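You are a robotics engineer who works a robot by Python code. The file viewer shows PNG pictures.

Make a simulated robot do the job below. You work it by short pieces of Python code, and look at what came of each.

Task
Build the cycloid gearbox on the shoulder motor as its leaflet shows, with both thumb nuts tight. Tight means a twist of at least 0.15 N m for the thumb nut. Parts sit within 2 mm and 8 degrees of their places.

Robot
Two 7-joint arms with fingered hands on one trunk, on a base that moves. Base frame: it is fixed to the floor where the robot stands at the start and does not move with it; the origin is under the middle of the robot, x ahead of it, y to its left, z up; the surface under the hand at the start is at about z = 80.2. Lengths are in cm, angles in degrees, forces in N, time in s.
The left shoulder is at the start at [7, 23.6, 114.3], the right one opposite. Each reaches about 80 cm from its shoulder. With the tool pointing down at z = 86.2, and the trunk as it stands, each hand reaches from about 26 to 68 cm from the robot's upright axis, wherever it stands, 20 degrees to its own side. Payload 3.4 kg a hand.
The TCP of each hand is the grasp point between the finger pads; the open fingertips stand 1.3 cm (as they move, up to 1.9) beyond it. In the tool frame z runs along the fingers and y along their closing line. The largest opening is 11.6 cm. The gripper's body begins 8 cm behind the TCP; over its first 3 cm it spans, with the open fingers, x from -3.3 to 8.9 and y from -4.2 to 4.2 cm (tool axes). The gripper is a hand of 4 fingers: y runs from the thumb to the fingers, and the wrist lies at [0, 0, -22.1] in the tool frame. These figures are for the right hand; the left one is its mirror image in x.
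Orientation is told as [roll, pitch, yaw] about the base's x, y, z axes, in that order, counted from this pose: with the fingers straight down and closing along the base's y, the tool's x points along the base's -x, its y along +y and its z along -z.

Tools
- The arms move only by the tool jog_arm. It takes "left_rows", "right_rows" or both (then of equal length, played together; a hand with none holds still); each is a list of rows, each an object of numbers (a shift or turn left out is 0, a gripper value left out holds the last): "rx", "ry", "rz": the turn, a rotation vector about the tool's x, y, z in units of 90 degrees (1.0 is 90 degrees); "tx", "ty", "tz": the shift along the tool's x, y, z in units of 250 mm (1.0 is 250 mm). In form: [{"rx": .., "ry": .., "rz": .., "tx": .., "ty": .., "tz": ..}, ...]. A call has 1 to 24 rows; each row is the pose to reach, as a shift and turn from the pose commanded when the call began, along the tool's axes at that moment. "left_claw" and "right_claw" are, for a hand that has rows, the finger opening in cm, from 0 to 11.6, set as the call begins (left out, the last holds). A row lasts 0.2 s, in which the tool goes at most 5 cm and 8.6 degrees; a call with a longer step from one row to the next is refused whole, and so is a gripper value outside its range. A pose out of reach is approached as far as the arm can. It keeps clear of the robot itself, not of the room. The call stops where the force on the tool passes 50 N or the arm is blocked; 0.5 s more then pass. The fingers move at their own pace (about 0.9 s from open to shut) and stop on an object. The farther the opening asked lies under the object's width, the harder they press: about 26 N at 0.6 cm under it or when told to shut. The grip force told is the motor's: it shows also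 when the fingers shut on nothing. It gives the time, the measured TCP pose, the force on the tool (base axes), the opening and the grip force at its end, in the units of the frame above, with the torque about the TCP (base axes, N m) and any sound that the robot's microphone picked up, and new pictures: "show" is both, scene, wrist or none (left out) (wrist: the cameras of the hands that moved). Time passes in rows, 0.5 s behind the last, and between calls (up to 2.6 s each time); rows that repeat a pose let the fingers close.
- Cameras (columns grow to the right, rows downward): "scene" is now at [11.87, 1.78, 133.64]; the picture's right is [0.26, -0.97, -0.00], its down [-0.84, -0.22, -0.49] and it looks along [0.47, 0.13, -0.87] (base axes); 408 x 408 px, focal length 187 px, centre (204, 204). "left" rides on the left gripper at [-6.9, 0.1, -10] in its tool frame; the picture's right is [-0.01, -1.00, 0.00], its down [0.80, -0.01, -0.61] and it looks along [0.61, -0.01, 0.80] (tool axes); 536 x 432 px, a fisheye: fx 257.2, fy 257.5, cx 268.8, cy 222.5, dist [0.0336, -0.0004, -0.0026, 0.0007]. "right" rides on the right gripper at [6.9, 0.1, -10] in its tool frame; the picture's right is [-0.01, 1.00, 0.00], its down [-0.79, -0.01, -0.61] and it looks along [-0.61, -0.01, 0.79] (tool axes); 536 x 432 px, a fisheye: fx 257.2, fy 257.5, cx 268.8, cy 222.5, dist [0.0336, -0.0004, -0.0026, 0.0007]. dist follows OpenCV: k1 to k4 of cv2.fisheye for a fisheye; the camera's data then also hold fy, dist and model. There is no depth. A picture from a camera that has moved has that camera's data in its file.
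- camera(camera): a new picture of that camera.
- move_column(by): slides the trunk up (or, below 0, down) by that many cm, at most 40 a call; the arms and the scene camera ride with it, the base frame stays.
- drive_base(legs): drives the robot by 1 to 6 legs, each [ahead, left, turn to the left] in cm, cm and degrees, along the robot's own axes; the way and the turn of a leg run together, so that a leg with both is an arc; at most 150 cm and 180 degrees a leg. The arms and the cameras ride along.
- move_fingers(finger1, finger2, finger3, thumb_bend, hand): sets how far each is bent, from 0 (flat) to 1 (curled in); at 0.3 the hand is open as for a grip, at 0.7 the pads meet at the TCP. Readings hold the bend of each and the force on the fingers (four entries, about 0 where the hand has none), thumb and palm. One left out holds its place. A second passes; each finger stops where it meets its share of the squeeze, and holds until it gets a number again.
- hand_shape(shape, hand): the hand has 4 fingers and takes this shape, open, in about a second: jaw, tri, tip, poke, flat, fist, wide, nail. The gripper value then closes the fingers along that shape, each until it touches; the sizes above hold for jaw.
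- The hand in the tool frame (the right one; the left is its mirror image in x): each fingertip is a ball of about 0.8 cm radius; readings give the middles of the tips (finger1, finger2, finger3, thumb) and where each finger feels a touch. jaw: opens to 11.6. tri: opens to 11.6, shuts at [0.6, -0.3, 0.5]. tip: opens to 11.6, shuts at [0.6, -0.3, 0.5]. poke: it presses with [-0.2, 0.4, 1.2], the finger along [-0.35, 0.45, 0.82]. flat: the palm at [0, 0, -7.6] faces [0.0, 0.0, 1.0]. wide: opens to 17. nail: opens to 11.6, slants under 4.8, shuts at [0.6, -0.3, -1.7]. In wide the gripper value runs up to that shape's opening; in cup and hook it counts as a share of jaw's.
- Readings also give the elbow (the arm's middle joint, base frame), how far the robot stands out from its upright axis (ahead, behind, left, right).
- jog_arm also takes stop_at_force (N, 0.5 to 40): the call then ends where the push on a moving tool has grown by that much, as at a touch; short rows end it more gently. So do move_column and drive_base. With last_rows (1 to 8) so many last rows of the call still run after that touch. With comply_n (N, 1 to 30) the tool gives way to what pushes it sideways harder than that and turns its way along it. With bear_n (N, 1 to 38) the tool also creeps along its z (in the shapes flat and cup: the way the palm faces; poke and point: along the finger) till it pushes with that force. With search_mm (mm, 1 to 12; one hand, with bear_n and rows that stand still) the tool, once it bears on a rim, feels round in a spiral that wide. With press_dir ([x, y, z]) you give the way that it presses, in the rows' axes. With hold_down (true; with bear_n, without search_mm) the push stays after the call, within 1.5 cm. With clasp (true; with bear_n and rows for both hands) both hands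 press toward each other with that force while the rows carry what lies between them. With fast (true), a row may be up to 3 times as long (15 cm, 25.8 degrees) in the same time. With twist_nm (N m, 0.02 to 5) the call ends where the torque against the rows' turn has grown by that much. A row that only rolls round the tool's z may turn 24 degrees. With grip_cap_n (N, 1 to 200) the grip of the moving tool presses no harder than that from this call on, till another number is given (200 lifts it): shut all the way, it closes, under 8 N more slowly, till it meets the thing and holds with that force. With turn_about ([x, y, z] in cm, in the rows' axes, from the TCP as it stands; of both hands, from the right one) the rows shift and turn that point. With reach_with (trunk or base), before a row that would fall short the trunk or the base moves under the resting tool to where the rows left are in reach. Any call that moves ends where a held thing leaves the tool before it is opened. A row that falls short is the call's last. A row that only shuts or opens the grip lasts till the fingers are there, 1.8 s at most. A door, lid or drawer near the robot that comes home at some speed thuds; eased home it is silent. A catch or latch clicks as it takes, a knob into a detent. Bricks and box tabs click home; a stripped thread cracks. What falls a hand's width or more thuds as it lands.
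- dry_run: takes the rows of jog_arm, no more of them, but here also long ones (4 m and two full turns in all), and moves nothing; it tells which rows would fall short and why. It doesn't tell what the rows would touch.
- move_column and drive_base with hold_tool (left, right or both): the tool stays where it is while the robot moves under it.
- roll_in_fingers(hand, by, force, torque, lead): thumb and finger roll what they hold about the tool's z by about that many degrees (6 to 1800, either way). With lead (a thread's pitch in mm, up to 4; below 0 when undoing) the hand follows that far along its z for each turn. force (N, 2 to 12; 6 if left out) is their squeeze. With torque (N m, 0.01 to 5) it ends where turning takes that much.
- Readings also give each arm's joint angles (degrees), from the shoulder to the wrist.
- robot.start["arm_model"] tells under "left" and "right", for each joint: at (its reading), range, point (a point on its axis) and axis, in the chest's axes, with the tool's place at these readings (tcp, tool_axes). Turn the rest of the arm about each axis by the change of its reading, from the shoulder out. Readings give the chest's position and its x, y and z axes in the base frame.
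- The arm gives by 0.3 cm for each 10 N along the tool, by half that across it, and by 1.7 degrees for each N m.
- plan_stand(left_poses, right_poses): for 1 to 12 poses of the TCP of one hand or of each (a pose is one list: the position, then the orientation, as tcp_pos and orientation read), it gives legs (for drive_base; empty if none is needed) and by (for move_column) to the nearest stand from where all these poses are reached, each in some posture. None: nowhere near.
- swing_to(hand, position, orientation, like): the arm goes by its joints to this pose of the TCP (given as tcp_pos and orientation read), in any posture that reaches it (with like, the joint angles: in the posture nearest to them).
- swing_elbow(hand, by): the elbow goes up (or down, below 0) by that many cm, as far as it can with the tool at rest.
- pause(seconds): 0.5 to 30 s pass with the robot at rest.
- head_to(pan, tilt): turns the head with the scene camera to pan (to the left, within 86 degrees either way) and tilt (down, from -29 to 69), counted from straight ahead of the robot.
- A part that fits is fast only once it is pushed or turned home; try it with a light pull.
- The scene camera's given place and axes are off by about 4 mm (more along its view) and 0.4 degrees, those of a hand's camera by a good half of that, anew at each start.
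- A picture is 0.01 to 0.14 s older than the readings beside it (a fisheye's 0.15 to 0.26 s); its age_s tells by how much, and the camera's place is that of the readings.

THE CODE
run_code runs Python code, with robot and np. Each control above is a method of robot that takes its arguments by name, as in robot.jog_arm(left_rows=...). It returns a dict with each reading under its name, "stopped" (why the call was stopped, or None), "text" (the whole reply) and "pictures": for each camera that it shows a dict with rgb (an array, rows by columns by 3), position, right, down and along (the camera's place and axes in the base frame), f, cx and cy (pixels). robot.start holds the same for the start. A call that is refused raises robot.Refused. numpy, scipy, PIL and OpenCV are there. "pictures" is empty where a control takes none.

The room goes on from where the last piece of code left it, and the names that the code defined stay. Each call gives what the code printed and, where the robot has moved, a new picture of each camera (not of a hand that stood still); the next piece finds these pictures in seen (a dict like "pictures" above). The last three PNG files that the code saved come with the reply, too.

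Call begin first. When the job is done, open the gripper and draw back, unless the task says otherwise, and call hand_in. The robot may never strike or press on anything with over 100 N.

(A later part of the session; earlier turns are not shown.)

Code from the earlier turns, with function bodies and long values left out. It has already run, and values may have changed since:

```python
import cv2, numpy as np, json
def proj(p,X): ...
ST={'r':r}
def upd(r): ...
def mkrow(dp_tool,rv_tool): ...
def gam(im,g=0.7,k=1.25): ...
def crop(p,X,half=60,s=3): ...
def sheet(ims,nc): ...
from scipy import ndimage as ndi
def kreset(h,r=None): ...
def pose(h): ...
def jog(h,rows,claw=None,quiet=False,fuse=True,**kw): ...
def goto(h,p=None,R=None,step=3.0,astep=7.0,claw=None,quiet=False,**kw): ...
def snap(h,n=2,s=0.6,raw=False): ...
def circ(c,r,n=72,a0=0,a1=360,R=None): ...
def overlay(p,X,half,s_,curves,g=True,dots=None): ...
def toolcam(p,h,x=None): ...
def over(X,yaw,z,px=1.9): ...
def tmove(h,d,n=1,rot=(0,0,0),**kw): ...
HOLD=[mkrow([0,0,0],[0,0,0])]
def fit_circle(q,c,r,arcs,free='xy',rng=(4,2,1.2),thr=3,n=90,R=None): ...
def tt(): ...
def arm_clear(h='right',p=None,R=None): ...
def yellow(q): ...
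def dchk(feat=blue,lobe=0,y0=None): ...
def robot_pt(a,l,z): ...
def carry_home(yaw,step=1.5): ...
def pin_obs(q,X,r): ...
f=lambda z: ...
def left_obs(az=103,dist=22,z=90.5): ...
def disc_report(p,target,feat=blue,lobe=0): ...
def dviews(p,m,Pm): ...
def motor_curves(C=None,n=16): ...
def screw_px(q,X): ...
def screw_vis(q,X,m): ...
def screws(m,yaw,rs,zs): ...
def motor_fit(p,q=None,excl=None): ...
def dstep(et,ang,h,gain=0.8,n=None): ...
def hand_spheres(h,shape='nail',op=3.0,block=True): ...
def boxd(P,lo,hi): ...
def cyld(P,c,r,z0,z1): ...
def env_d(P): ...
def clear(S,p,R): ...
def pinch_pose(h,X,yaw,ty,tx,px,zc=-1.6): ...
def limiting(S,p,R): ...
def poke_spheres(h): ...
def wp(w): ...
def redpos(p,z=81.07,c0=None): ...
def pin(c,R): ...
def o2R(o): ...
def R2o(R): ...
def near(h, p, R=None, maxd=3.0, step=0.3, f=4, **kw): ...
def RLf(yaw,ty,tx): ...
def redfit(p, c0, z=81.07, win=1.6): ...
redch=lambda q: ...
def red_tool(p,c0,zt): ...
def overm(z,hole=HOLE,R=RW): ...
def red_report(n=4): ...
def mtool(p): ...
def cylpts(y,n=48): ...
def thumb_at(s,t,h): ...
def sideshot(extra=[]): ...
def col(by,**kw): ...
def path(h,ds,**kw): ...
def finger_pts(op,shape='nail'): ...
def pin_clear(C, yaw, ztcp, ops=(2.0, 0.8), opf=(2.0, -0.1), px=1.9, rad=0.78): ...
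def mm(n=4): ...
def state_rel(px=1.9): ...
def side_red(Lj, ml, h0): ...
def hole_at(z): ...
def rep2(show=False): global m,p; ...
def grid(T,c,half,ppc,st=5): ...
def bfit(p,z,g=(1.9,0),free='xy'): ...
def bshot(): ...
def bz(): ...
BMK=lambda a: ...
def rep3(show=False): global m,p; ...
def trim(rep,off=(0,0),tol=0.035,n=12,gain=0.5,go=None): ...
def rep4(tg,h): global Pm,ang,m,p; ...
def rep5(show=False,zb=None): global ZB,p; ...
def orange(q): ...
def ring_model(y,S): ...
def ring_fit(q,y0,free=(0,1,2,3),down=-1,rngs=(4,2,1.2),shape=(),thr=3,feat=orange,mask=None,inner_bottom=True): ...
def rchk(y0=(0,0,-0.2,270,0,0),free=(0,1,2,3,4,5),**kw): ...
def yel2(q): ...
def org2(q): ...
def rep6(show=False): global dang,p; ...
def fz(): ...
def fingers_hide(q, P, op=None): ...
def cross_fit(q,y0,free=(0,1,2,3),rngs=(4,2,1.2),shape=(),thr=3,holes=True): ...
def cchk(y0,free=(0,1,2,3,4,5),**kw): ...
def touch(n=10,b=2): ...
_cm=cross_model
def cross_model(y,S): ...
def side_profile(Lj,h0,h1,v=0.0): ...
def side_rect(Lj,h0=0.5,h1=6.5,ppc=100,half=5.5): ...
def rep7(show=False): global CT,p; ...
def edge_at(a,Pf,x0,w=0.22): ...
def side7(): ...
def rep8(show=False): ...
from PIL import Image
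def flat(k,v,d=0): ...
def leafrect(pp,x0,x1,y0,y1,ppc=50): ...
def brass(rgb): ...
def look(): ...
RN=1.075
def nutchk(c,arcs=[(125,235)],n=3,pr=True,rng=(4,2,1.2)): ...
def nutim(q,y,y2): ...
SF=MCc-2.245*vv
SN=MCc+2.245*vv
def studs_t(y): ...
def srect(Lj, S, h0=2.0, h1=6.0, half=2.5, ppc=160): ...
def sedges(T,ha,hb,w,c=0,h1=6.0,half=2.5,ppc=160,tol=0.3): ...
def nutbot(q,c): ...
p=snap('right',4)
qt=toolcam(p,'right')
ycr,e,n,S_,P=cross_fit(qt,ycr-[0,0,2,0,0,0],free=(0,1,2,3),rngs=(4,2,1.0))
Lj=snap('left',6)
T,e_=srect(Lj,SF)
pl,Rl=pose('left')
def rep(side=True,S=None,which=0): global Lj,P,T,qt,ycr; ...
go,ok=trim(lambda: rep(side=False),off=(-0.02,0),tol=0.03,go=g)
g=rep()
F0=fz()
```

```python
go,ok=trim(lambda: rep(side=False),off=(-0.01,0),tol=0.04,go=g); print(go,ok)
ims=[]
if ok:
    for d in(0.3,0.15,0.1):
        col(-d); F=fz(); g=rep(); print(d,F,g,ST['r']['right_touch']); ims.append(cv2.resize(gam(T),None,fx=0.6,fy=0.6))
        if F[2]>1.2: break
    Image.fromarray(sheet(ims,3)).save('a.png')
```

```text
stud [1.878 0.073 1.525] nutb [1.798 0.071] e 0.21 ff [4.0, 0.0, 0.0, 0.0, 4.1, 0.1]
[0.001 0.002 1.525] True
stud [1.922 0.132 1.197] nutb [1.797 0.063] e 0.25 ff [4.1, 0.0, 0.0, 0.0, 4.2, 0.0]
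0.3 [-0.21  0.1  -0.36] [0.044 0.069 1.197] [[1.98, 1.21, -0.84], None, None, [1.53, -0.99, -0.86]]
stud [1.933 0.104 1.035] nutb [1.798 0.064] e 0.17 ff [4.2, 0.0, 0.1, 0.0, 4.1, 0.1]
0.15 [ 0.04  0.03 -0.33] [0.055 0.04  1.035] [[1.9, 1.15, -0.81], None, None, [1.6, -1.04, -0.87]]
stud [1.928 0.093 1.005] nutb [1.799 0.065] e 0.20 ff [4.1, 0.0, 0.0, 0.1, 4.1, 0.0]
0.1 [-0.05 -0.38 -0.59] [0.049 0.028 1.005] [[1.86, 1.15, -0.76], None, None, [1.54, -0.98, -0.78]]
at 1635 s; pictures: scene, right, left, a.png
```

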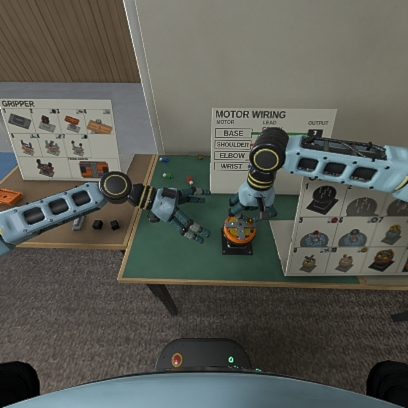

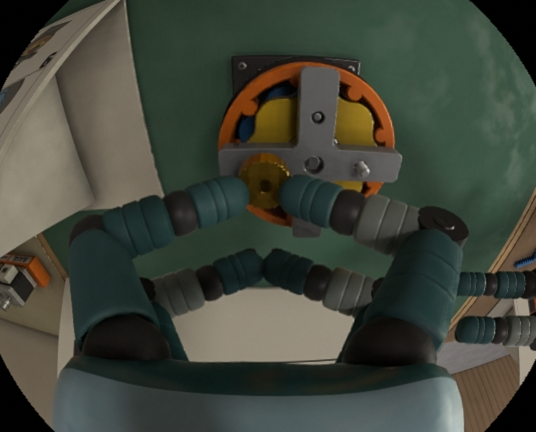

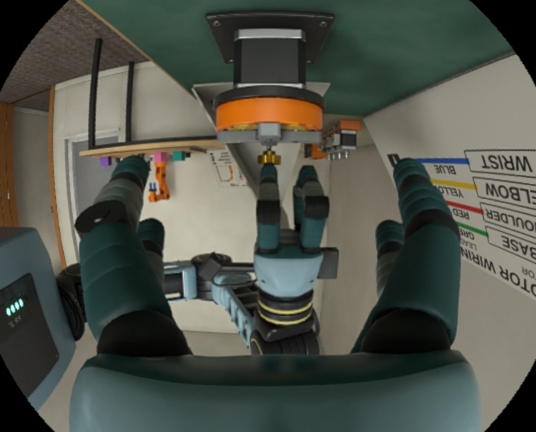

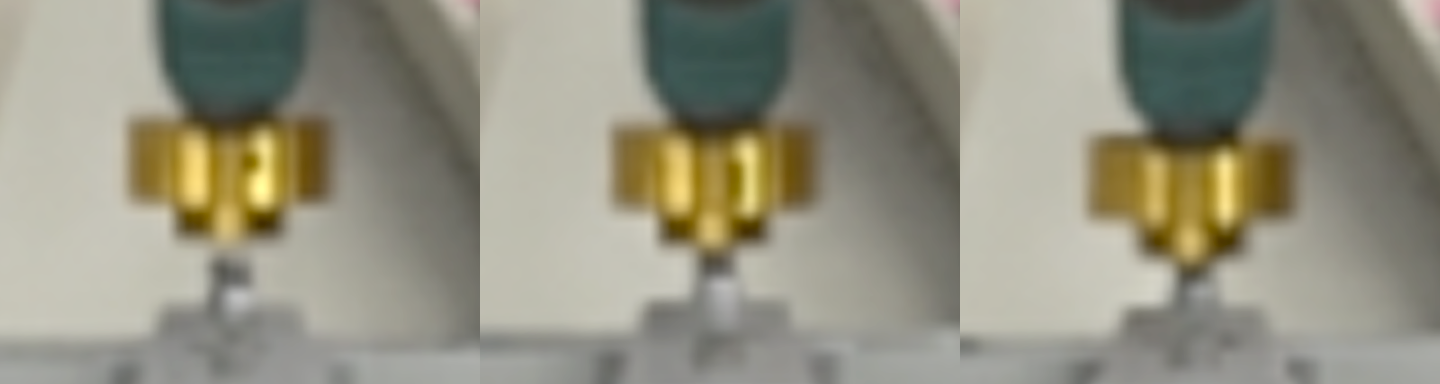

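```python
ims=[]
for d in(0.12,0.12,0.12):
    col(-d); F=fz(); g=rep(); print(d,F,g,ST['r']['right_touch'],[k for k in ST['r'] if 'sound' in k or 'hear' in k]); ims.append(cv2.resize(gam(T),None,fx=0.6,fy=0.6))
    if F[2]>1.0: break
Image.fromarray(sheet(ims,3)).save('a.png')
Image.fromarray(gam(crop(qt,[1.85,0,-0.5],45,9))).save('b.png')
```

```text
stud [1.938 0.131 0.834] nutb [1.8   0.068] e 0.24 ff [4.3, 0.0, 0.0, 0.1, 3.8, 0.0]
0.12 [-0.07  0.39 -0.65] [0.058 0.062 0.834] [[1.87, 1.21, -0.79], None, None, [1.57, -1.01, -0.84]] []
column stopped: the held thing left the tool; the commanded pose is now the measured one
stud [1.948 0.091 0.738] nutb [1.865 0.097] e 0.17 ff [0.0, 0.0, 0.1, 0.0, 0.0, 0.0]
Traceback (most recent call last):
  File "code222", line 3, in <module>
    col(-d); F=fz(); g=rep(); print(d,F,g,ST['r']['right_touch'],[k for k in ST['r'] if 'sound' in k or 'hear' in k]); ims.append(cv2.resize(gam(T),None,fx=0.6,fy=0.6))
                                          ~~~~~~~^^^^^^^^^^^^^^^
KeyError: 'right_touch'
at 1641 s; pictures: scene, right
```

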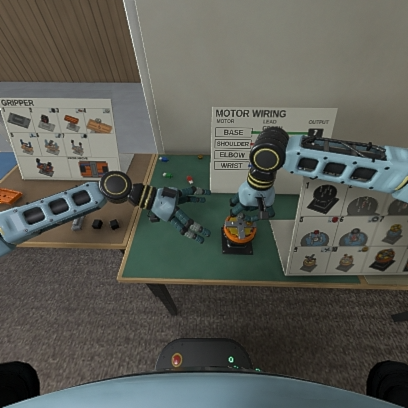

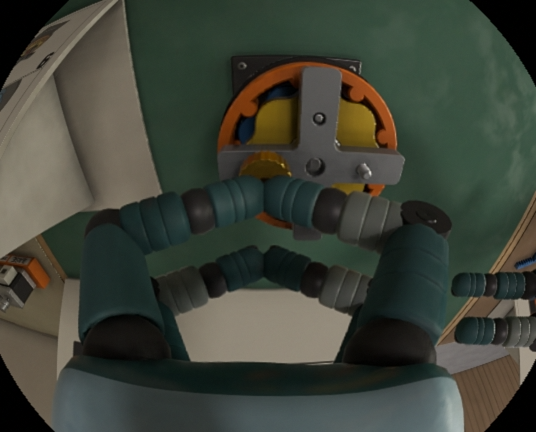

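```python
print(ST['r']['text'][-1500:])
Image.fromarray(gam(T)).save('a.png')
Image.fromarray(gam(crop(qt,[1.85,0,-0.5],45,9))).save('b.png')
```

```text
t: 1641.0
left_tcp_pos: [41.97, 55.79, 93.88]
left_orientation: [-0.3, 64.9, 79.8]
left_wrist_force: [-0.2, 0.1, -0.4]
left_mean force: [-0.04, -0.08, -0.06]
left_torque: [0.01, 0.0, 0.03]
left_grip_width: 11.58
left_gripper_force: 0.0
left_shape: jaw
left_bend: [0.3, 0.3, 0.3, 0.23]
left_finger forces: [0.1, 0.0, 0.1, 0.0, 0.1, 0.1]
left_fingertips: [[-1.87, 6.58, 0.5], [1.88, 6.56, 0.4], [1.86, -6.66, 0.52], [-1.9, -6.67, 0.51]]
left_joint angles: [62.2, 51.7, -75.7, 108.5, 125.2, -42.1, -153.1]
left_elbow: [29.17, 101.5, 105.47]
right_tcp_pos: [41.5, 43.06, 90.72]
right_orientation: [0.1, 0.2, -9.5]
right_wrist_force: [-0.1, -0.1, -0.6]
right_mean force: [0.14, -0.11, 0.27]
right_torque: [0.0, 0.0, 0.02]
right_grip_width: 0.01
right_gripper_force: 3.4
right_shape: nail
right_bend: [0.75, 0.76, 0.76, 0.56]
right_finger forces: [0.0, 0.0, 0.0, 0.0, 0.1, 0.0]
right_fingertips: [[1.97, 0.68, -1.73], [-1.86, 0.55, -1.65], [-1.89, -0.55, -1.71], [1.86, -0.53, -1.74]]
right_joint angles: [94.7, 40.9, -96.6, 106.8, 92.4, -85.4, -23.0]
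right_elbow: [22.65, 19.0, 115.1]
trunk travel left (down, up): [-64.4, 29.6]
robot x, y, heading: [-1.16, 62.04, -8.4]
stands out: [51.2, 26.3, 50.3, 45.8]
chest position: [-0.83, 61.95, 113.67]
chest axes: [[0.9899, -0.1417, -0.0028], [0.1417, 0.9899, -0.0002], [0.0028, -0.0002, 1.0]]
head pan, tilt: [-0.1, 50.0]
stops so far: 1, the hardest at 51 N
at 1641 s; pictures: a.png, b.png
```

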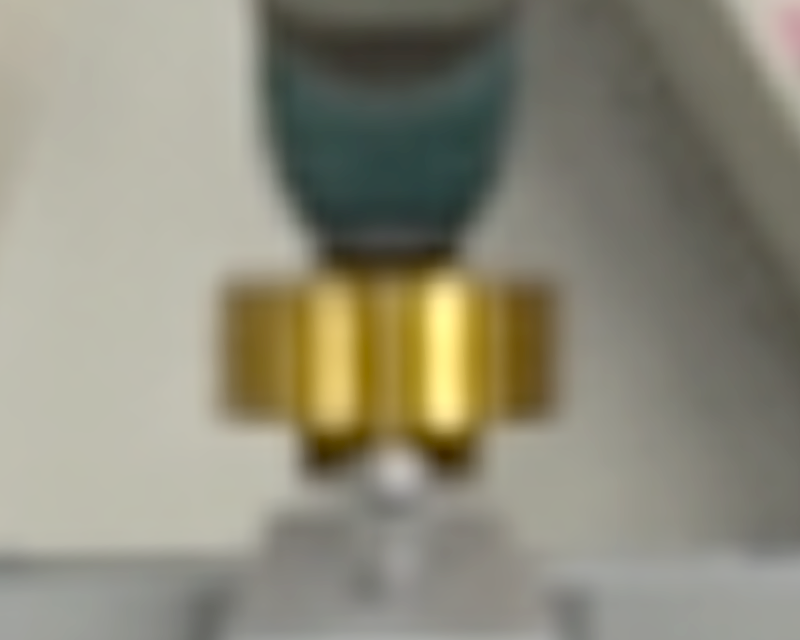

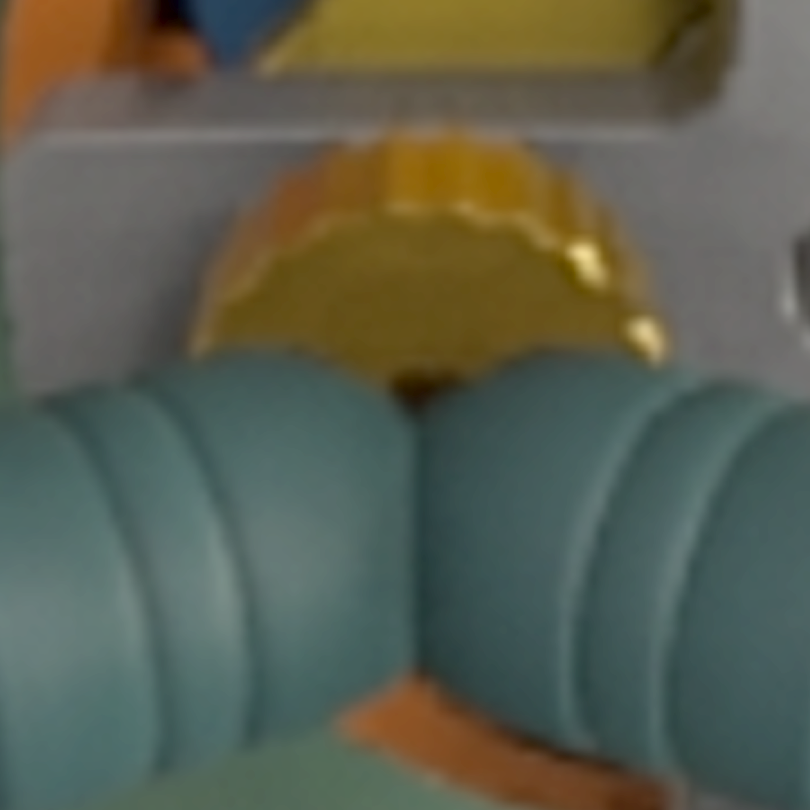

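```python
col(3.2); r=upd(robot.hand_shape(shape='jaw',hand='right')); kreset('right')
jog('right',HOLD*7,claw=3.2,quiet=True)
ycr[2]+=3.2
p=snap('right',4); qt=toolcam(p,'right')
ycr,e,n,S_,P=cross_fit(qt,ycr,free=(0,1,2,3),rngs=(4,2,1.0)); st=studs_t(ycr)[0]; print(ycr,e,st,p['tips'])
y,res,k=fit_circle(qt,st-[0,0,1.55],RN,[(110,250)],free='xy'); y2,res2,k2=fit_circle(qt,st-[0,0,1.55],0.28,[(0,360)],free='xy',rng=(2,1.2)); print(y,y2)
Image.fromarray(overlay(qt,st,60,8,[circ(y[:3],RN),circ(y2[:3],0.28,20)])).save('b.png')
Lj=snap('left',6); T,_=srect(Lj,SF); Image.fromarray(gam(T)).save('a.png'); print(Lj['position'],ST['r']['chest position'])
```

```text
[ 1.823  2.473  4.16  -0.248  0.     0.   ] 0.3371729545598994 [1.813 0.228 4.16 ] [[ 1.95  2.5   0.42]
 [-1.86  2.31  0.37]
 [-1.86 -2.34  0.36]
 [ 1.94 -2.35  0.35]]
[1.818 0.156 2.61  1.075] [1.847 0.159 2.61  0.28 ]
[44.019 67.551 95.102] [-0.66, 62.0, 116.7]
at 1647 s; pictures: scene, right, left, b.png, a.png
```

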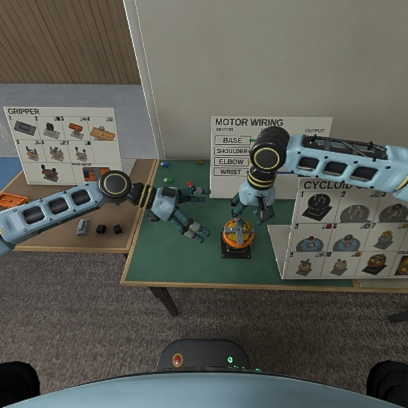

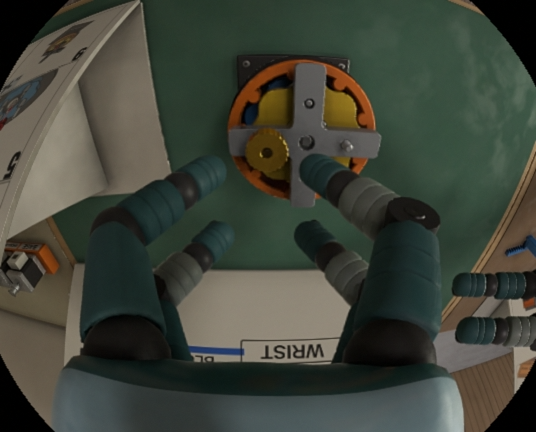

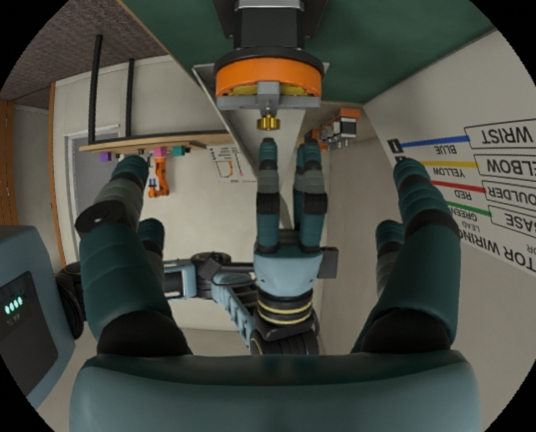

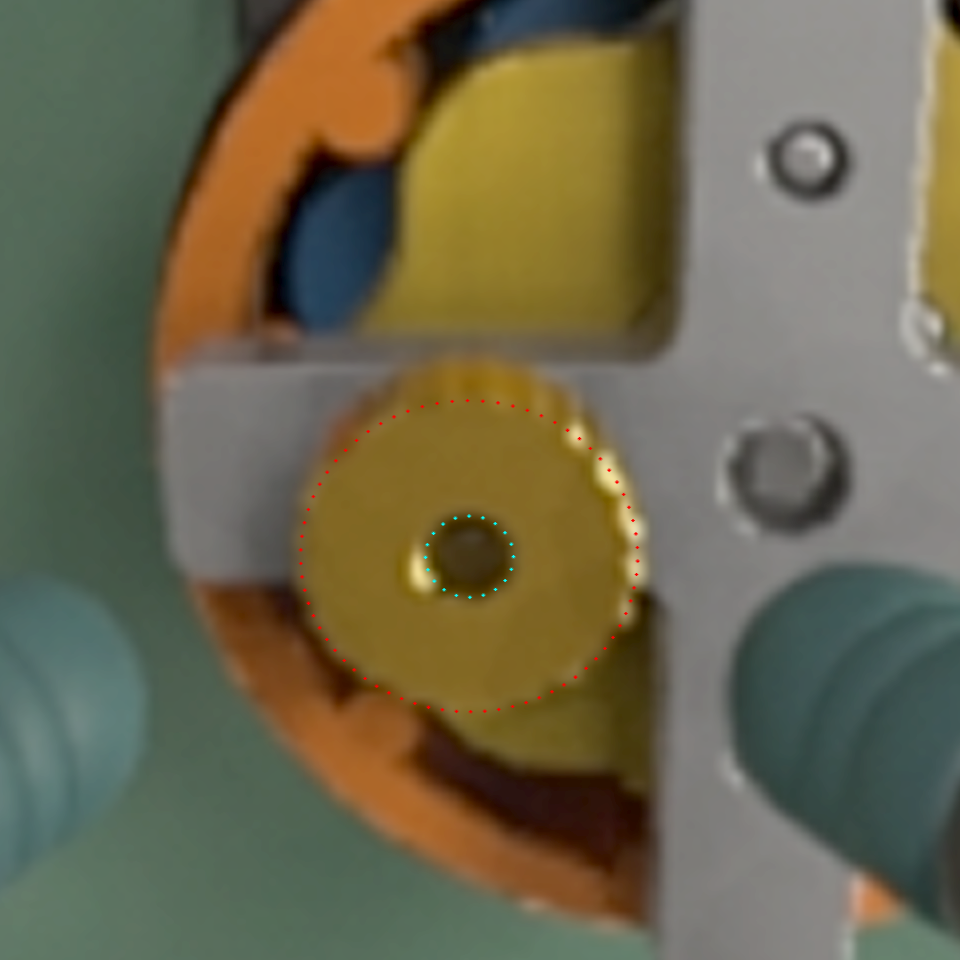

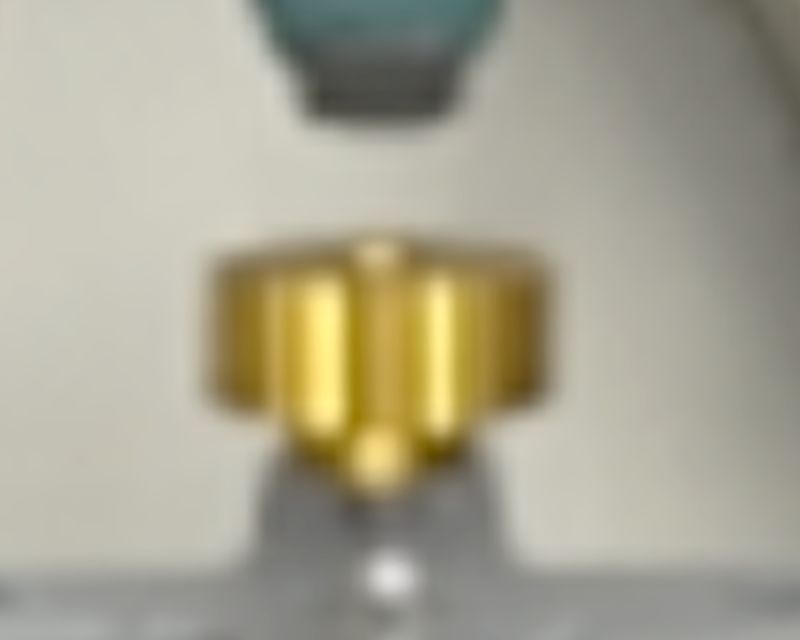

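```python
tmove('right',[-0.05,0.16,0],quiet=True)
col(-1.6)
def nut_on(zt,c=(1.9,0),n=3,arcs=[(130,230),(-35,35)]):
    global qt
    p=snap('right',n); qt=toolcam(p,'right')
    y,res,k=fit_circle(qt,[c[0],c[1],zt],RN,arcs[:1],free='xy',rng=(5,2.5,1.2)); y2,res2,k2=fit_circle(qt,y[:3],0.28,[(0,360)],free='xy',rng=(2.5,1.2))
    return p,y[:3],y2[:3]
def cross_now(dz=0):
    global ycr,P
    ycr[2]+=dz; ycr,e,n,S_,P=cross_fit(qt,ycr,free=(0,1,2,3),rngs=(4,2,1.0)); return ycr,e
p,y,y2=nut_on(1.0); print(y,y2,cross_now(-1.6),p['kp'])
assert np.hypot(y2[0]-1.9,y2[1])<0.25
col(-(ycr[2]-1.62),stop_at_force=3)
p,y,y2=nut_on(0.07); print(y,y2,cross_now(1.62-ycr[2]),p['kp'],fz())
Lj=snap('left',6); T,_=srect(Lj,SF); Image.fromarray(gam(T)).save('a.png')
Image.fromarray(overlay(qt,y,60,8,[circ(y[:3],RN),circ(y2[:3],0.28,20),P])).save('b.png')
```

```text
Traceback (most recent call last):
  File "code225", line 11, in <module>
    p,y,y2=nut_on(1.0); print(y,y2,cross_now(-1.6),p['kp'])
                                   ~~~~~~~~~^^^^^^
  File "code225", line 10, in cross_now
    ycr[2]+=dz; ycr,e,n,S_,P=cross_fit(qt,ycr,free=(0,1,2,3),rngs=(4,2,1.0)); return ycr,e
                             ~~~~~~~~~^^^^^^^^^^^^^^^^^^^^^^^^^^^^^^^^^^^^^^
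  File "code185", line 31, in cross_fit
    s=least_squares(f,np.r_[y[free],[S[k] for k in shape]],loss='cauchy',f_scale=0.4); y[free]=s.x[:len(free)]; S.update(zip(shape,s.x[len(free):]))
  File "code185", line 30, in f
    w=y.copy(); w[free]=z[:len(free)]; S2=dict(S); S2.update(zip(shape,z[len(free):])); P,_,_,R=cross_model(w,S2); return ((proj(q,P+bot@R.T*S2['H'])-e)*n).sum(1)[ok]
                                                                                                                                   ~^~~~~~~~~~~~~~~~
ValueError: operands could not be broadcast together with shapes (135,3) (153,3)
at 1649 s; pictures: scene, right, left
```

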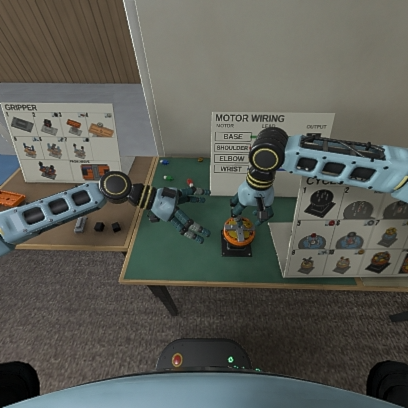

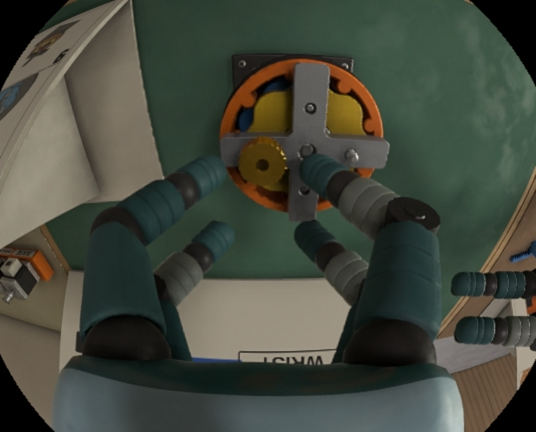

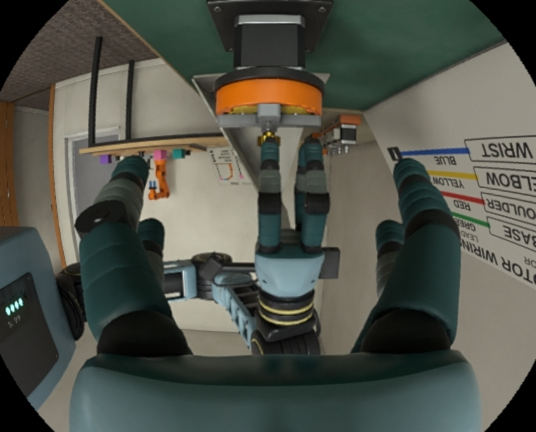

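```python
def cross_model(y,S):
    P,N,K,R=_cm(y,S); Nl=N@R; Pl=(P-y[:3])@R; keep=~((K==0)&(Nl[:,0]>0.9)&(Pl[:,0]>3)); return P[keep],N[keep],K[keep],R
ycr=np.array([1.87,2.25,2.56,-0.2,0,0.])
p,y,y2=nut_on(1.0); print(y,y2,cross_now(0),p['kp'])
assert np.hypot(y2[0]-1.9,y2[1])<0.25 and abs(ycr[2]-2.56)<0.25
col(-(2.56-1.62),stop_at_force=3)
p,y,y2=nut_on(0.07); print(y,y2,cross_now(1.62-ycr[2]),p['kp'],fz())
Lj=snap('left',6); T,_=srect(Lj,SF); Image.fromarray(gam(T)).save('a.png')
Image.fromarray(overlay(qt,y,60,8,[circ(y[:3],RN),circ(y2[:3],0.28,20),P])).save('b.png')
```

```text
[ 1.81  -0.082  1.   ] [ 1.854 -0.042  1.   ] (array([1.954, 2.203, 2.372, 0.163, 0.   , 0.   ]), np.float64(0.26400614469535494)) [41.572 43.057 92.422]
[ 1.849 -0.074  0.07 ] [ 1.87  -0.047  0.07 ] (array([1.981, 2.209, 1.463, 0.217, 0.   , 0.   ]), np.float64(0.2680486412070914)) [41.557 43.041 91.488] [ 0.2   0.18 -0.16]
at 1653 s; pictures: scene, right, left, a.png, b.png
```

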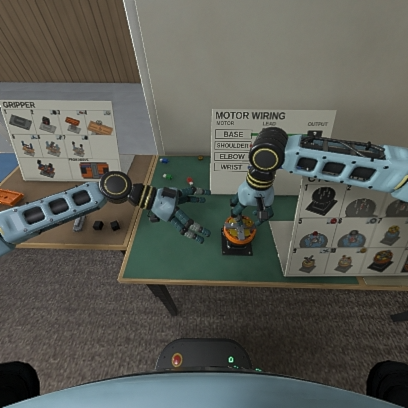

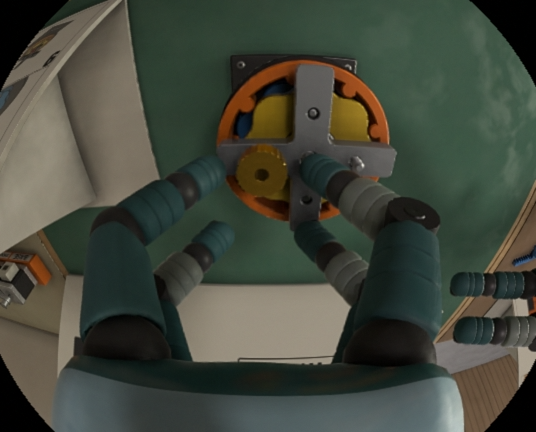

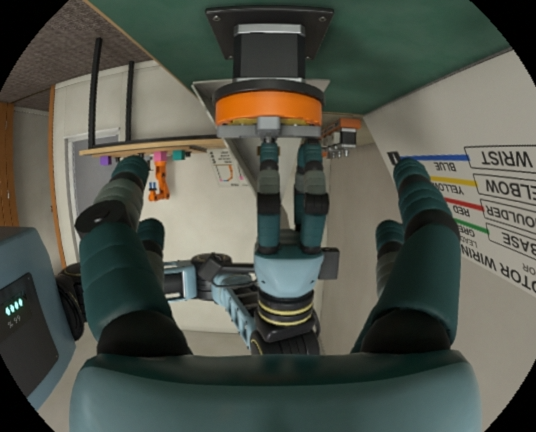

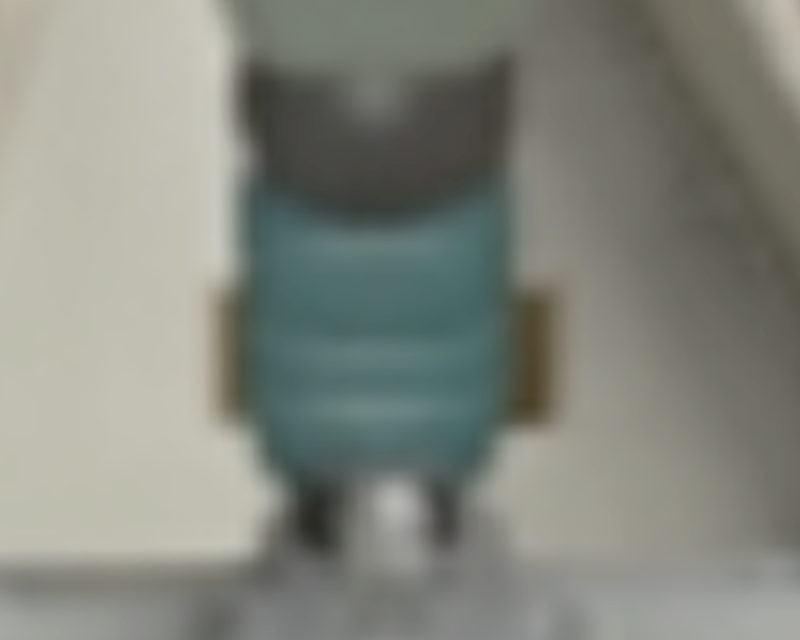

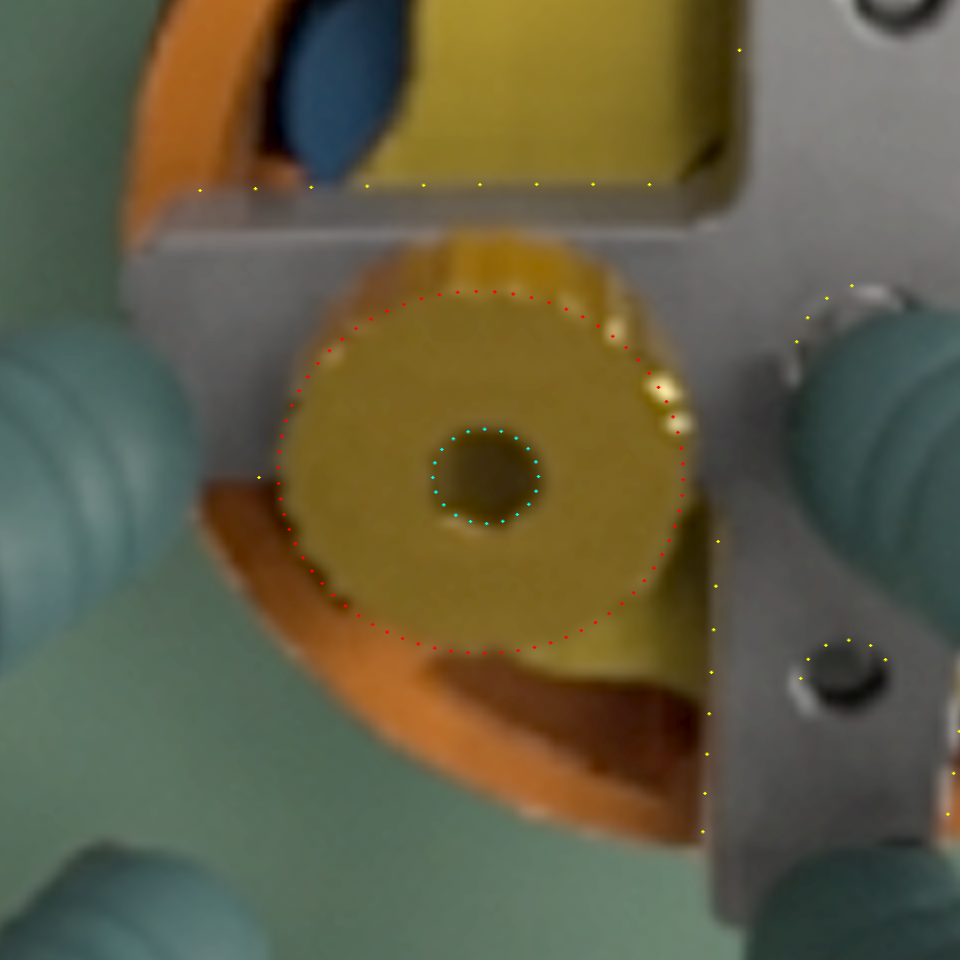

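```python
PV=[1.92,0,0.45]
def spin(deg,dz=0,step=8.0,claw=None,quiet=True,**kw):
    n=int(np.ceil(abs(deg)/step)); rows=[mkrow(np.array([0,0,dz*(i+1)/n]),np.radians([0,0,deg*(i+1)/n])) for i in range(n)]
    return jog('right',rows,claw=claw,turn_about=PV,quiet=quiet,**kw)
def wrench(n=4):
    F=[];M=[]
    for i in range(n):
        r=upd(robot.pause(seconds=0.5)); F.append(r['right_mean force']); M.append(r['right_torque'])
    F=np.mean(F,0); M=np.mean(M,0); R=o2R(r['right_orientation']); d=-(R@np.array(PV))/100
    return F,M,(M+np.cross(d,F))[2]
print(wrench())
r=jog('right',HOLD*6,claw=0,grip_cap_n=5,quiet=True); tt(); print(r['right_fingertips'],wrench())
p0_,y,y2=nut_on(-0.08); im0=gam(crop(qt,y,45,6))
r=spin(32,0.01,step=4,quiet=False); tt(); print(wrench())
p1_,y,y2=nut_on(-0.08); im1=gam(crop(qt,y,45,6)); print(y,y2)
Image.fromarray(sheet([im0,im1],2)).save('a.png')
```

```text
(array([-0.15 ,  0.063,  0.08 ]), array([ 0.013,  0.002, -0.003]), np.float64(-0.0017924622576317394))
   1657.6 [4.4, 0.0, 0.1, 0.1, 3.9, 0.0] [[1.88, 1.05, 0.4], None, None, [1.95, -1.13, 0.43]] 1.23
[[1.83, 1.62, 0.45], [-1.93, 0.62, 0.38], [-1.99, -0.54, 0.4], [1.96, -1.67, 0.4]] (array([-0.057,  0.588, -0.035]), array([-0.007,  0.018, -0.012]), np.float64(-0.0015492318534775663))
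t=1662.3 stop=None pos=[41.22, 42.15, 91.43] ori=[0.0, 0.3, -41.5] F=[1.3, 0.5, 0.7] T=[0.01, 0.02, 0.03] w=1.12 gf=4.8
    right_touch : [[1.81, 1.05, 0.52], None, None, [1.92, -1.09, 0.46]]
    stops so far : 1, the hardest at 51 N
   1662.3 [5.2, 0.0, 0.1, 0.0, 4.0, 0.0] [[1.81, 1.05, 0.52], None, None, [1.92, -1.09, 0.46]] 1.12
(array([ 1.76 ,  0.15 , -0.178]), array([-0.02 , -0.01 , -0.005]), np.float64(0.019568465509407884))
[ 1.891 -0.056 -0.08 ] [ 1.893 -0.01  -0.08 ]
at 1665 s; pictures: scene, right, a.png
```

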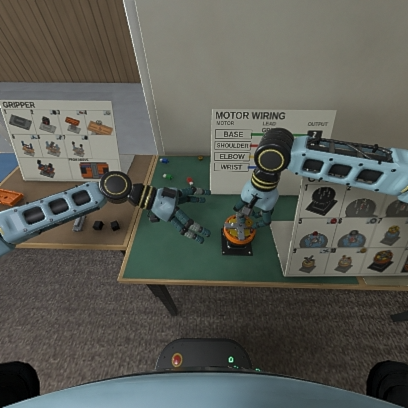

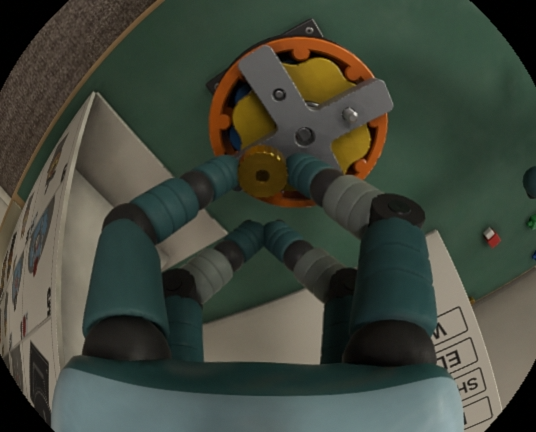

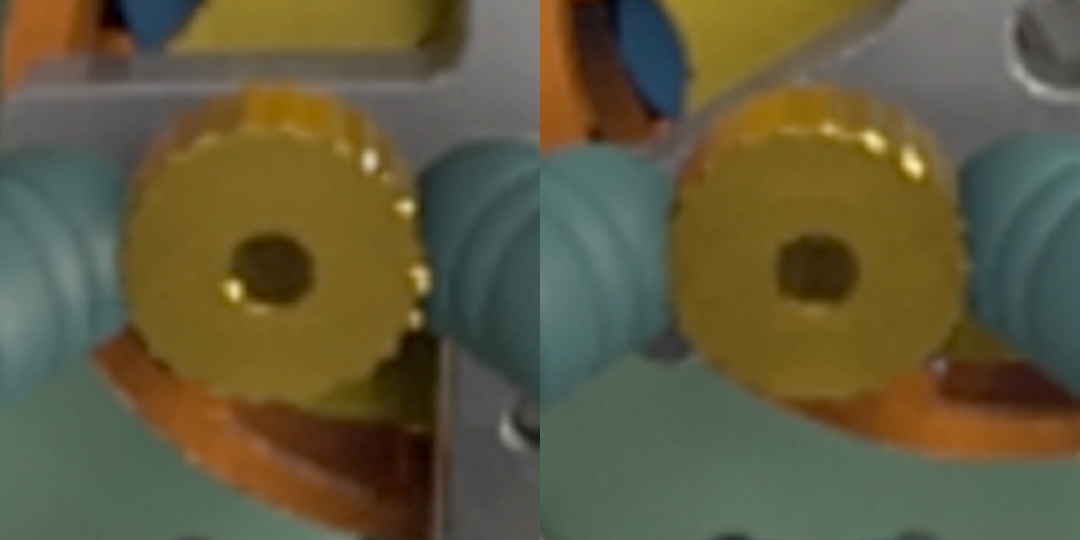

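```python
Sj,_=hand_spheres('right','jaw',3.2)
for ps_ in range(30,-200,-20):
    print(ps_,clear(Sj,over(SF,ps_,91.3),o2R([0,0,ps_])))
print(ST['r']['right_joint angles'],[j['range'] for j in robot.start['arm_model']['right']['joints']] if 'joints' in robot.start['arm_model']['right'] else robot.start['arm_model']['right'].keys())
arm_clear('right')
```

```text
30 {'motor': -0.6, 'gear': 6.21, 'wiring': 18.65}
10 {'motor': -0.6, 'gear': 5.65, 'wiring': 18.72}
-10 {'motor': -0.6, 'gear': 4.74, 'wiring': 19.2}
-30 {'motor': -0.6, 'gear': 4.59, 'wiring': 18.7}
-50 {'motor': -0.6, 'gear': 3.47, 'wiring': 18.66}
-70 {'motor': -0.6, 'gear': 3.51, 'wiring': 18.97}
-90 {'motor': -0.36, 'gear': 3.76, 'wiring': 19.57}
-110 {'motor': -0.35, 'gear': 3.74, 'wiring': 20.12}
-130 {'motor': -0.6, 'gear': 3.73, 'wiring': 20.65}
-150 {'motor': -0.6, 'gear': 3.67, 'wiring': 21.22}
-170 {'motor': -0.6, 'gear': 3.36, 'wiring': 21.86}
-190 {'motor': -0.6, 'gear': 4.43, 'wiring': 22.04}
[94.4, 42.7, -96.2, 108.1, 92.2, -85.8, 8.4] dict_keys(['at', 'range', 'point', 'axis', 'slides', 'tcp', 'tool_axes'])
   elbow [ 21.72  18.2  116.02] forearm axis {'gear': 9.9, 'wiring': 33.2} hand axis {'gear': 9.5, 'wiring': 26.7} hand surface {'gear': 3.0, 'wiring': 19.0}
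at 1665 s; pictures: none, as the robot has not moved
```

```python
def yawnow(): return ST['r']['right_orientation'][2]
def sideim(S=SF,n=4):
    global Lj
    Lj=snap('left',n); T,_=srect(Lj,S,h0=1.5,h1=5.5,half=3,ppc=100); return gam(T)
r=spin(58,0.015,step=6,twist_nm=0.1,quiet=False); tt(); arm_clear('right'); ims=[sideim()]
r=spin(50,0.01,step=6,twist_nm=0.1,quiet=False); tt(); print(wrench(2)); arm_clear('right'); ims.append(sideim())
p1_,y,y2=nut_on(-0.08); print(y,y2)
Image.fromarray(sheet(ims,2)).save('a.png')
```

```text
t=1667.5 stop=None pos=[39.28, 41.52, 91.46] ori=[-0.2, 0.4, -99.6] F=[0.2, -0.9, 0.1] T=[0.01, -0.01, 0.04] w=1.2 gf=5.3
    right_touch : [[1.83, 0.97, 0.53], None, None, [1.96, -1.03, 0.34]]
    stops so far : 1, the hardest at 51 N
   1667.5 [4.7, 0.1, 0.0, 0.0, 4.6, 0.0] [[1.83, 0.97, 0.53], None, None, [1.96, -1.03, 0.34]] 1.2
   elbow [ 20.52  17.4  115.93] forearm axis {'gear': 10.5, 'wiring': 34.8} hand axis {'gear': 8.6, 'wiring': 28.3} hand surface {'gear': 3.6, 'wiring': 19.8}
t=1670.5 stop=None pos=[38.09, 42.27, 91.42] ori=[-0.2, 0.1, -149.4] F=[1.0, 0.9, -0.6] T=[-0.05, 0.01, 0.0] w=1.17 gf=4.8
    right_touch : [[1.78, 1.02, 0.49], None, None, [1.89, -1.1, 0.4]]
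    stops so far : 1, the hardest at 51 N
   1670.5 [4.6, 0.1, 0.1, 0.0, 4.7, 0.0] [[1.78, 1.02, 0.49], None, None, [1.89, -1.1, 0.4]] 1.17
(array([1.635, 1.03 , 0.11 ]), array([0.005, 0.005, 0.03 ]), np.float64(0.02898771090754483))
   elbow [ 20.48  17.42 116.06] forearm axis {'gear': 11.4, 'wiring': 35.9} hand axis {'gear': 9.3, 'wiring': 29.4} hand surface {'gear': 3.3, 'wiring': 21.2}
[ 1.941 -0.011 -0.08 ] [ 1.958 -0.064 -0.08 ]
at 1673 s; pictures: scene, right, a.png
```

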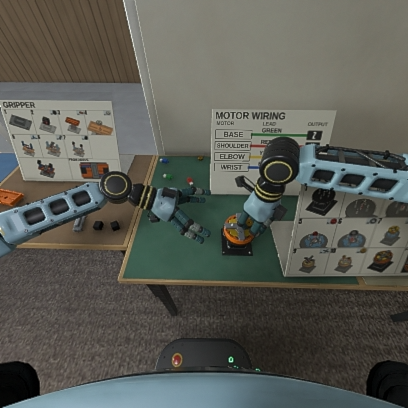

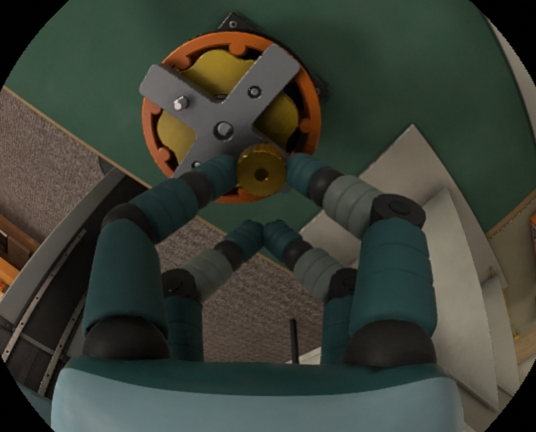

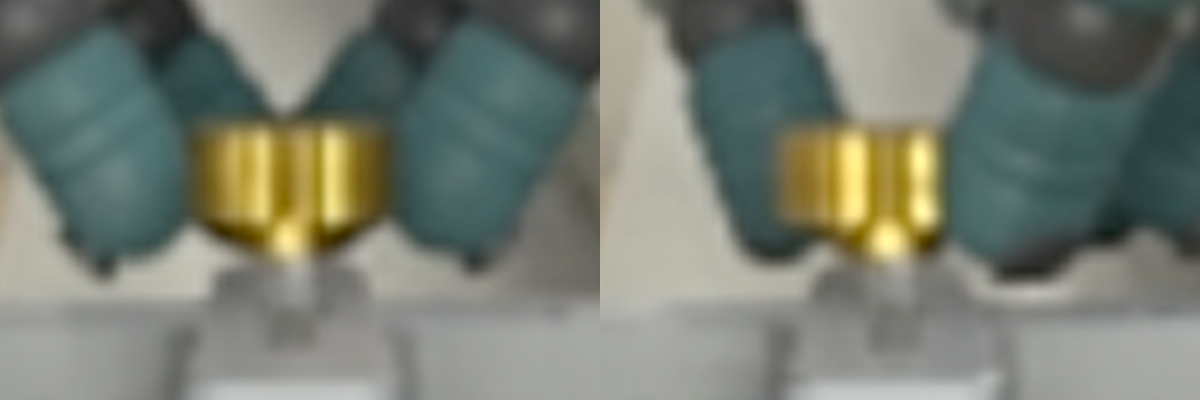

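```python
def yawc():
    a=yawnow(); return a-360 if a>100 else a
def stroke(y_from,y_to,zt,S,cap=5,tw=0.1,recentre=True,op=3.2):
    jog('right',HOLD*4,claw=op,quiet=True)
    r=spin(-(y_from-yawc()),step=8,stop_at_force=5)
    if r['stopped'] or r['short']: raise RuntimeError('return stopped %s'%r['stopped'])
    p,y,y2=nut_on(zt,n=2); c=(y[:2]+y2[:2])/2; d=c-[PV[0],0]
    if np.hypot(*(y-y2)[:2])>0.12 or np.hypot(*d)>0.35: raise RuntimeError('nut fit %s %s'%(y,y2))
    if recentre and np.hypot(*d)>0.1: tmove('right',[0.7*d[0],0.7*d[1],0],quiet=True)
    jog('right',HOLD*5,claw=0,grip_cap_n=cap,quiet=True); a0=yawc(); f0=ST['r']['right_finger forces']
    r=spin(a0-y_to,step=7.5,twist_nm=tw)
    print('off',np.round(d,2),'turned %.0f'%(a0-yawc()),'stop',r['stopped'],'z',r['right_tcp_pos'][2],f0,r['right_finger forces'],r.get('right_touch'),r['right_wrist_force'],r['right_torque'])
    return r
ims=[]
for i in range(3):
    r=stroke(15,-160,-0.05+0.04*i,SF); ims.append(sideim())
    if r['stopped']: break
print(wrench(2))
Image.fromarray(sheet(ims,3)).save('a.png')
```

```text
off [ 0.  -0.1] turned 175 stop None z 91.45 [4.9, 0.0, 0.1, 0.0, 4.1, 0.0] [5.2, 0.1, 0.1, 0.0, 3.6, 0.0] [[1.92, 1.04, 0.51], None, None, [1.8, -1.03, 0.41]] [1.0, -1.9, 0.3] [-0.05, 0.04, 0.03]
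off [ 0.02 -0.01] turned 175 stop None z 91.36 [4.0, 0.0, 0.1, 0.0, 3.3, 0.1] [3.8, 0.0, 0.0, 0.0, 4.4, 0.0] [[1.88, 0.98, 0.42], None, None, [1.85, -1.02, 0.46]] [-0.5, 0.7, -0.8] [0.01, 0.03, 0.07]
off [ 0.04 -0.07] turned 175 stop None z 91.37 [4.0, 0.1, 0.0, 0.1, 4.2, 0.1] [3.0, 0.1, 0.0, 0.0, 3.2, 0.0] [[1.81, 1.08, 0.41], None, None, [1.91, -1.12, 0.38]] [-0.2, -0.1, 0.6] [0.01, -0.02, 0.03]
(array([-0.515,  0.535,  0.65 ]), array([ 0.01 , -0.04 ,  0.025]), np.float64(0.011968006426754644))
at 1719 s; pictures: scene, right, a.png
```

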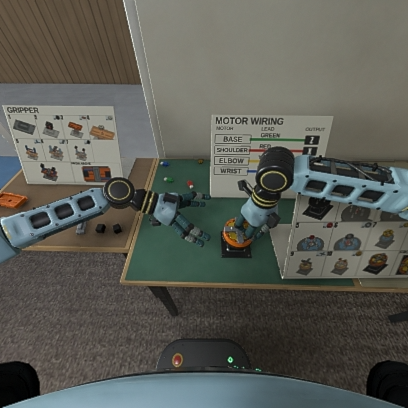

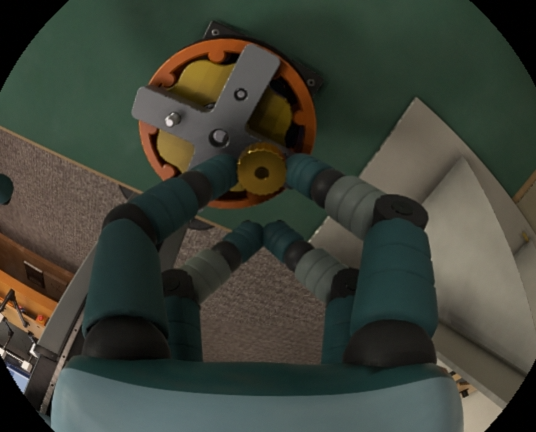

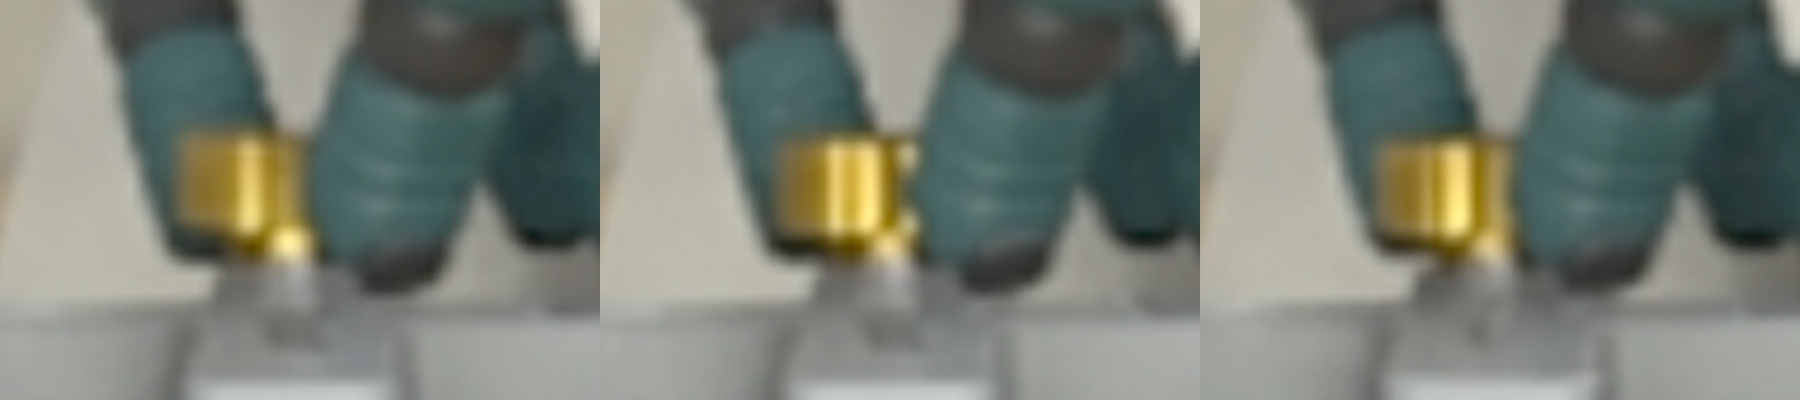

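```python
ims=[]
for i in range(4):
    r=stroke(15,-160,0.1+0.04*i,SF); ims.append(sideim())
    if r['stopped']: break
print(wrench(3),ST['r']['chest position']); arm_clear('right')
Image.fromarray(sheet(ims,2)).save('a.png')
```

```text
off [-0.03  0.13] turned 174 stop None z 91.48 [2.7, 0.0, 0.1, 0.1, 2.6, 0.0] [4.8, 0.0, 0.0, 0.0, 4.3, 0.0] [[1.77, 1.1, 0.4], None, None, [1.9, -1.12, 0.43]] [-0.7, -1.4, -0.3] [0.0, 0.02, 0.0]
off [ 0.08 -0.04] turned 175 stop None z 91.4 [4.4, 0.1, 0.1, 0.0, 3.6, 0.1] [3.0, 0.0, 0.1, 0.0, 2.0, 0.0] [[1.92, 1.13, 0.46], None, None, [1.75, -1.06, 0.38]] [0.3, -0.5, -0.2] [-0.03, -0.01, 0.0]
off [ 0.02 -0.1 ] turned 175 stop None z 91.52 [4.5, 0.0, 0.0, 0.0, 3.2, 0.0] [4.0, 0.0, 0.0, 0.0, 4.1, 0.0] [[1.8, 0.92, 0.42], None, None, [1.93, -1.09, 0.44]] [-1.7, -0.1, -1.2] [0.01, 0.05, 0.03]
off [-0.03  0.08] turned 175 stop None z 91.46 [4.2, 0.1, 0.1, 0.1, 4.3, 0.0] [3.3, 0.1, 0.0, 0.0, 6.3, 0.0] [[1.89, 1.13, 0.51], None, None, [1.83, -0.96, 0.44]] [-2.1, 1.1, 0.2] [0.01, 0.06, 0.06]
(array([-1.653,  2.2  ,  0.19 ]), array([0.003, 0.043, 0.073]), np.float64(0.022786031659798922)) [-0.79, 62.04, 116.41]
   elbow [ 20.64  17.62 110.93] forearm axis {'gear': 11.1, 'wiring': 36.2} hand axis {'gear': 9.7, 'wiring': 29.7} hand surface {'gear': 2.2, 'wiring': 22.2}
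at 1782 s; pictures: scene, right, a.png
```

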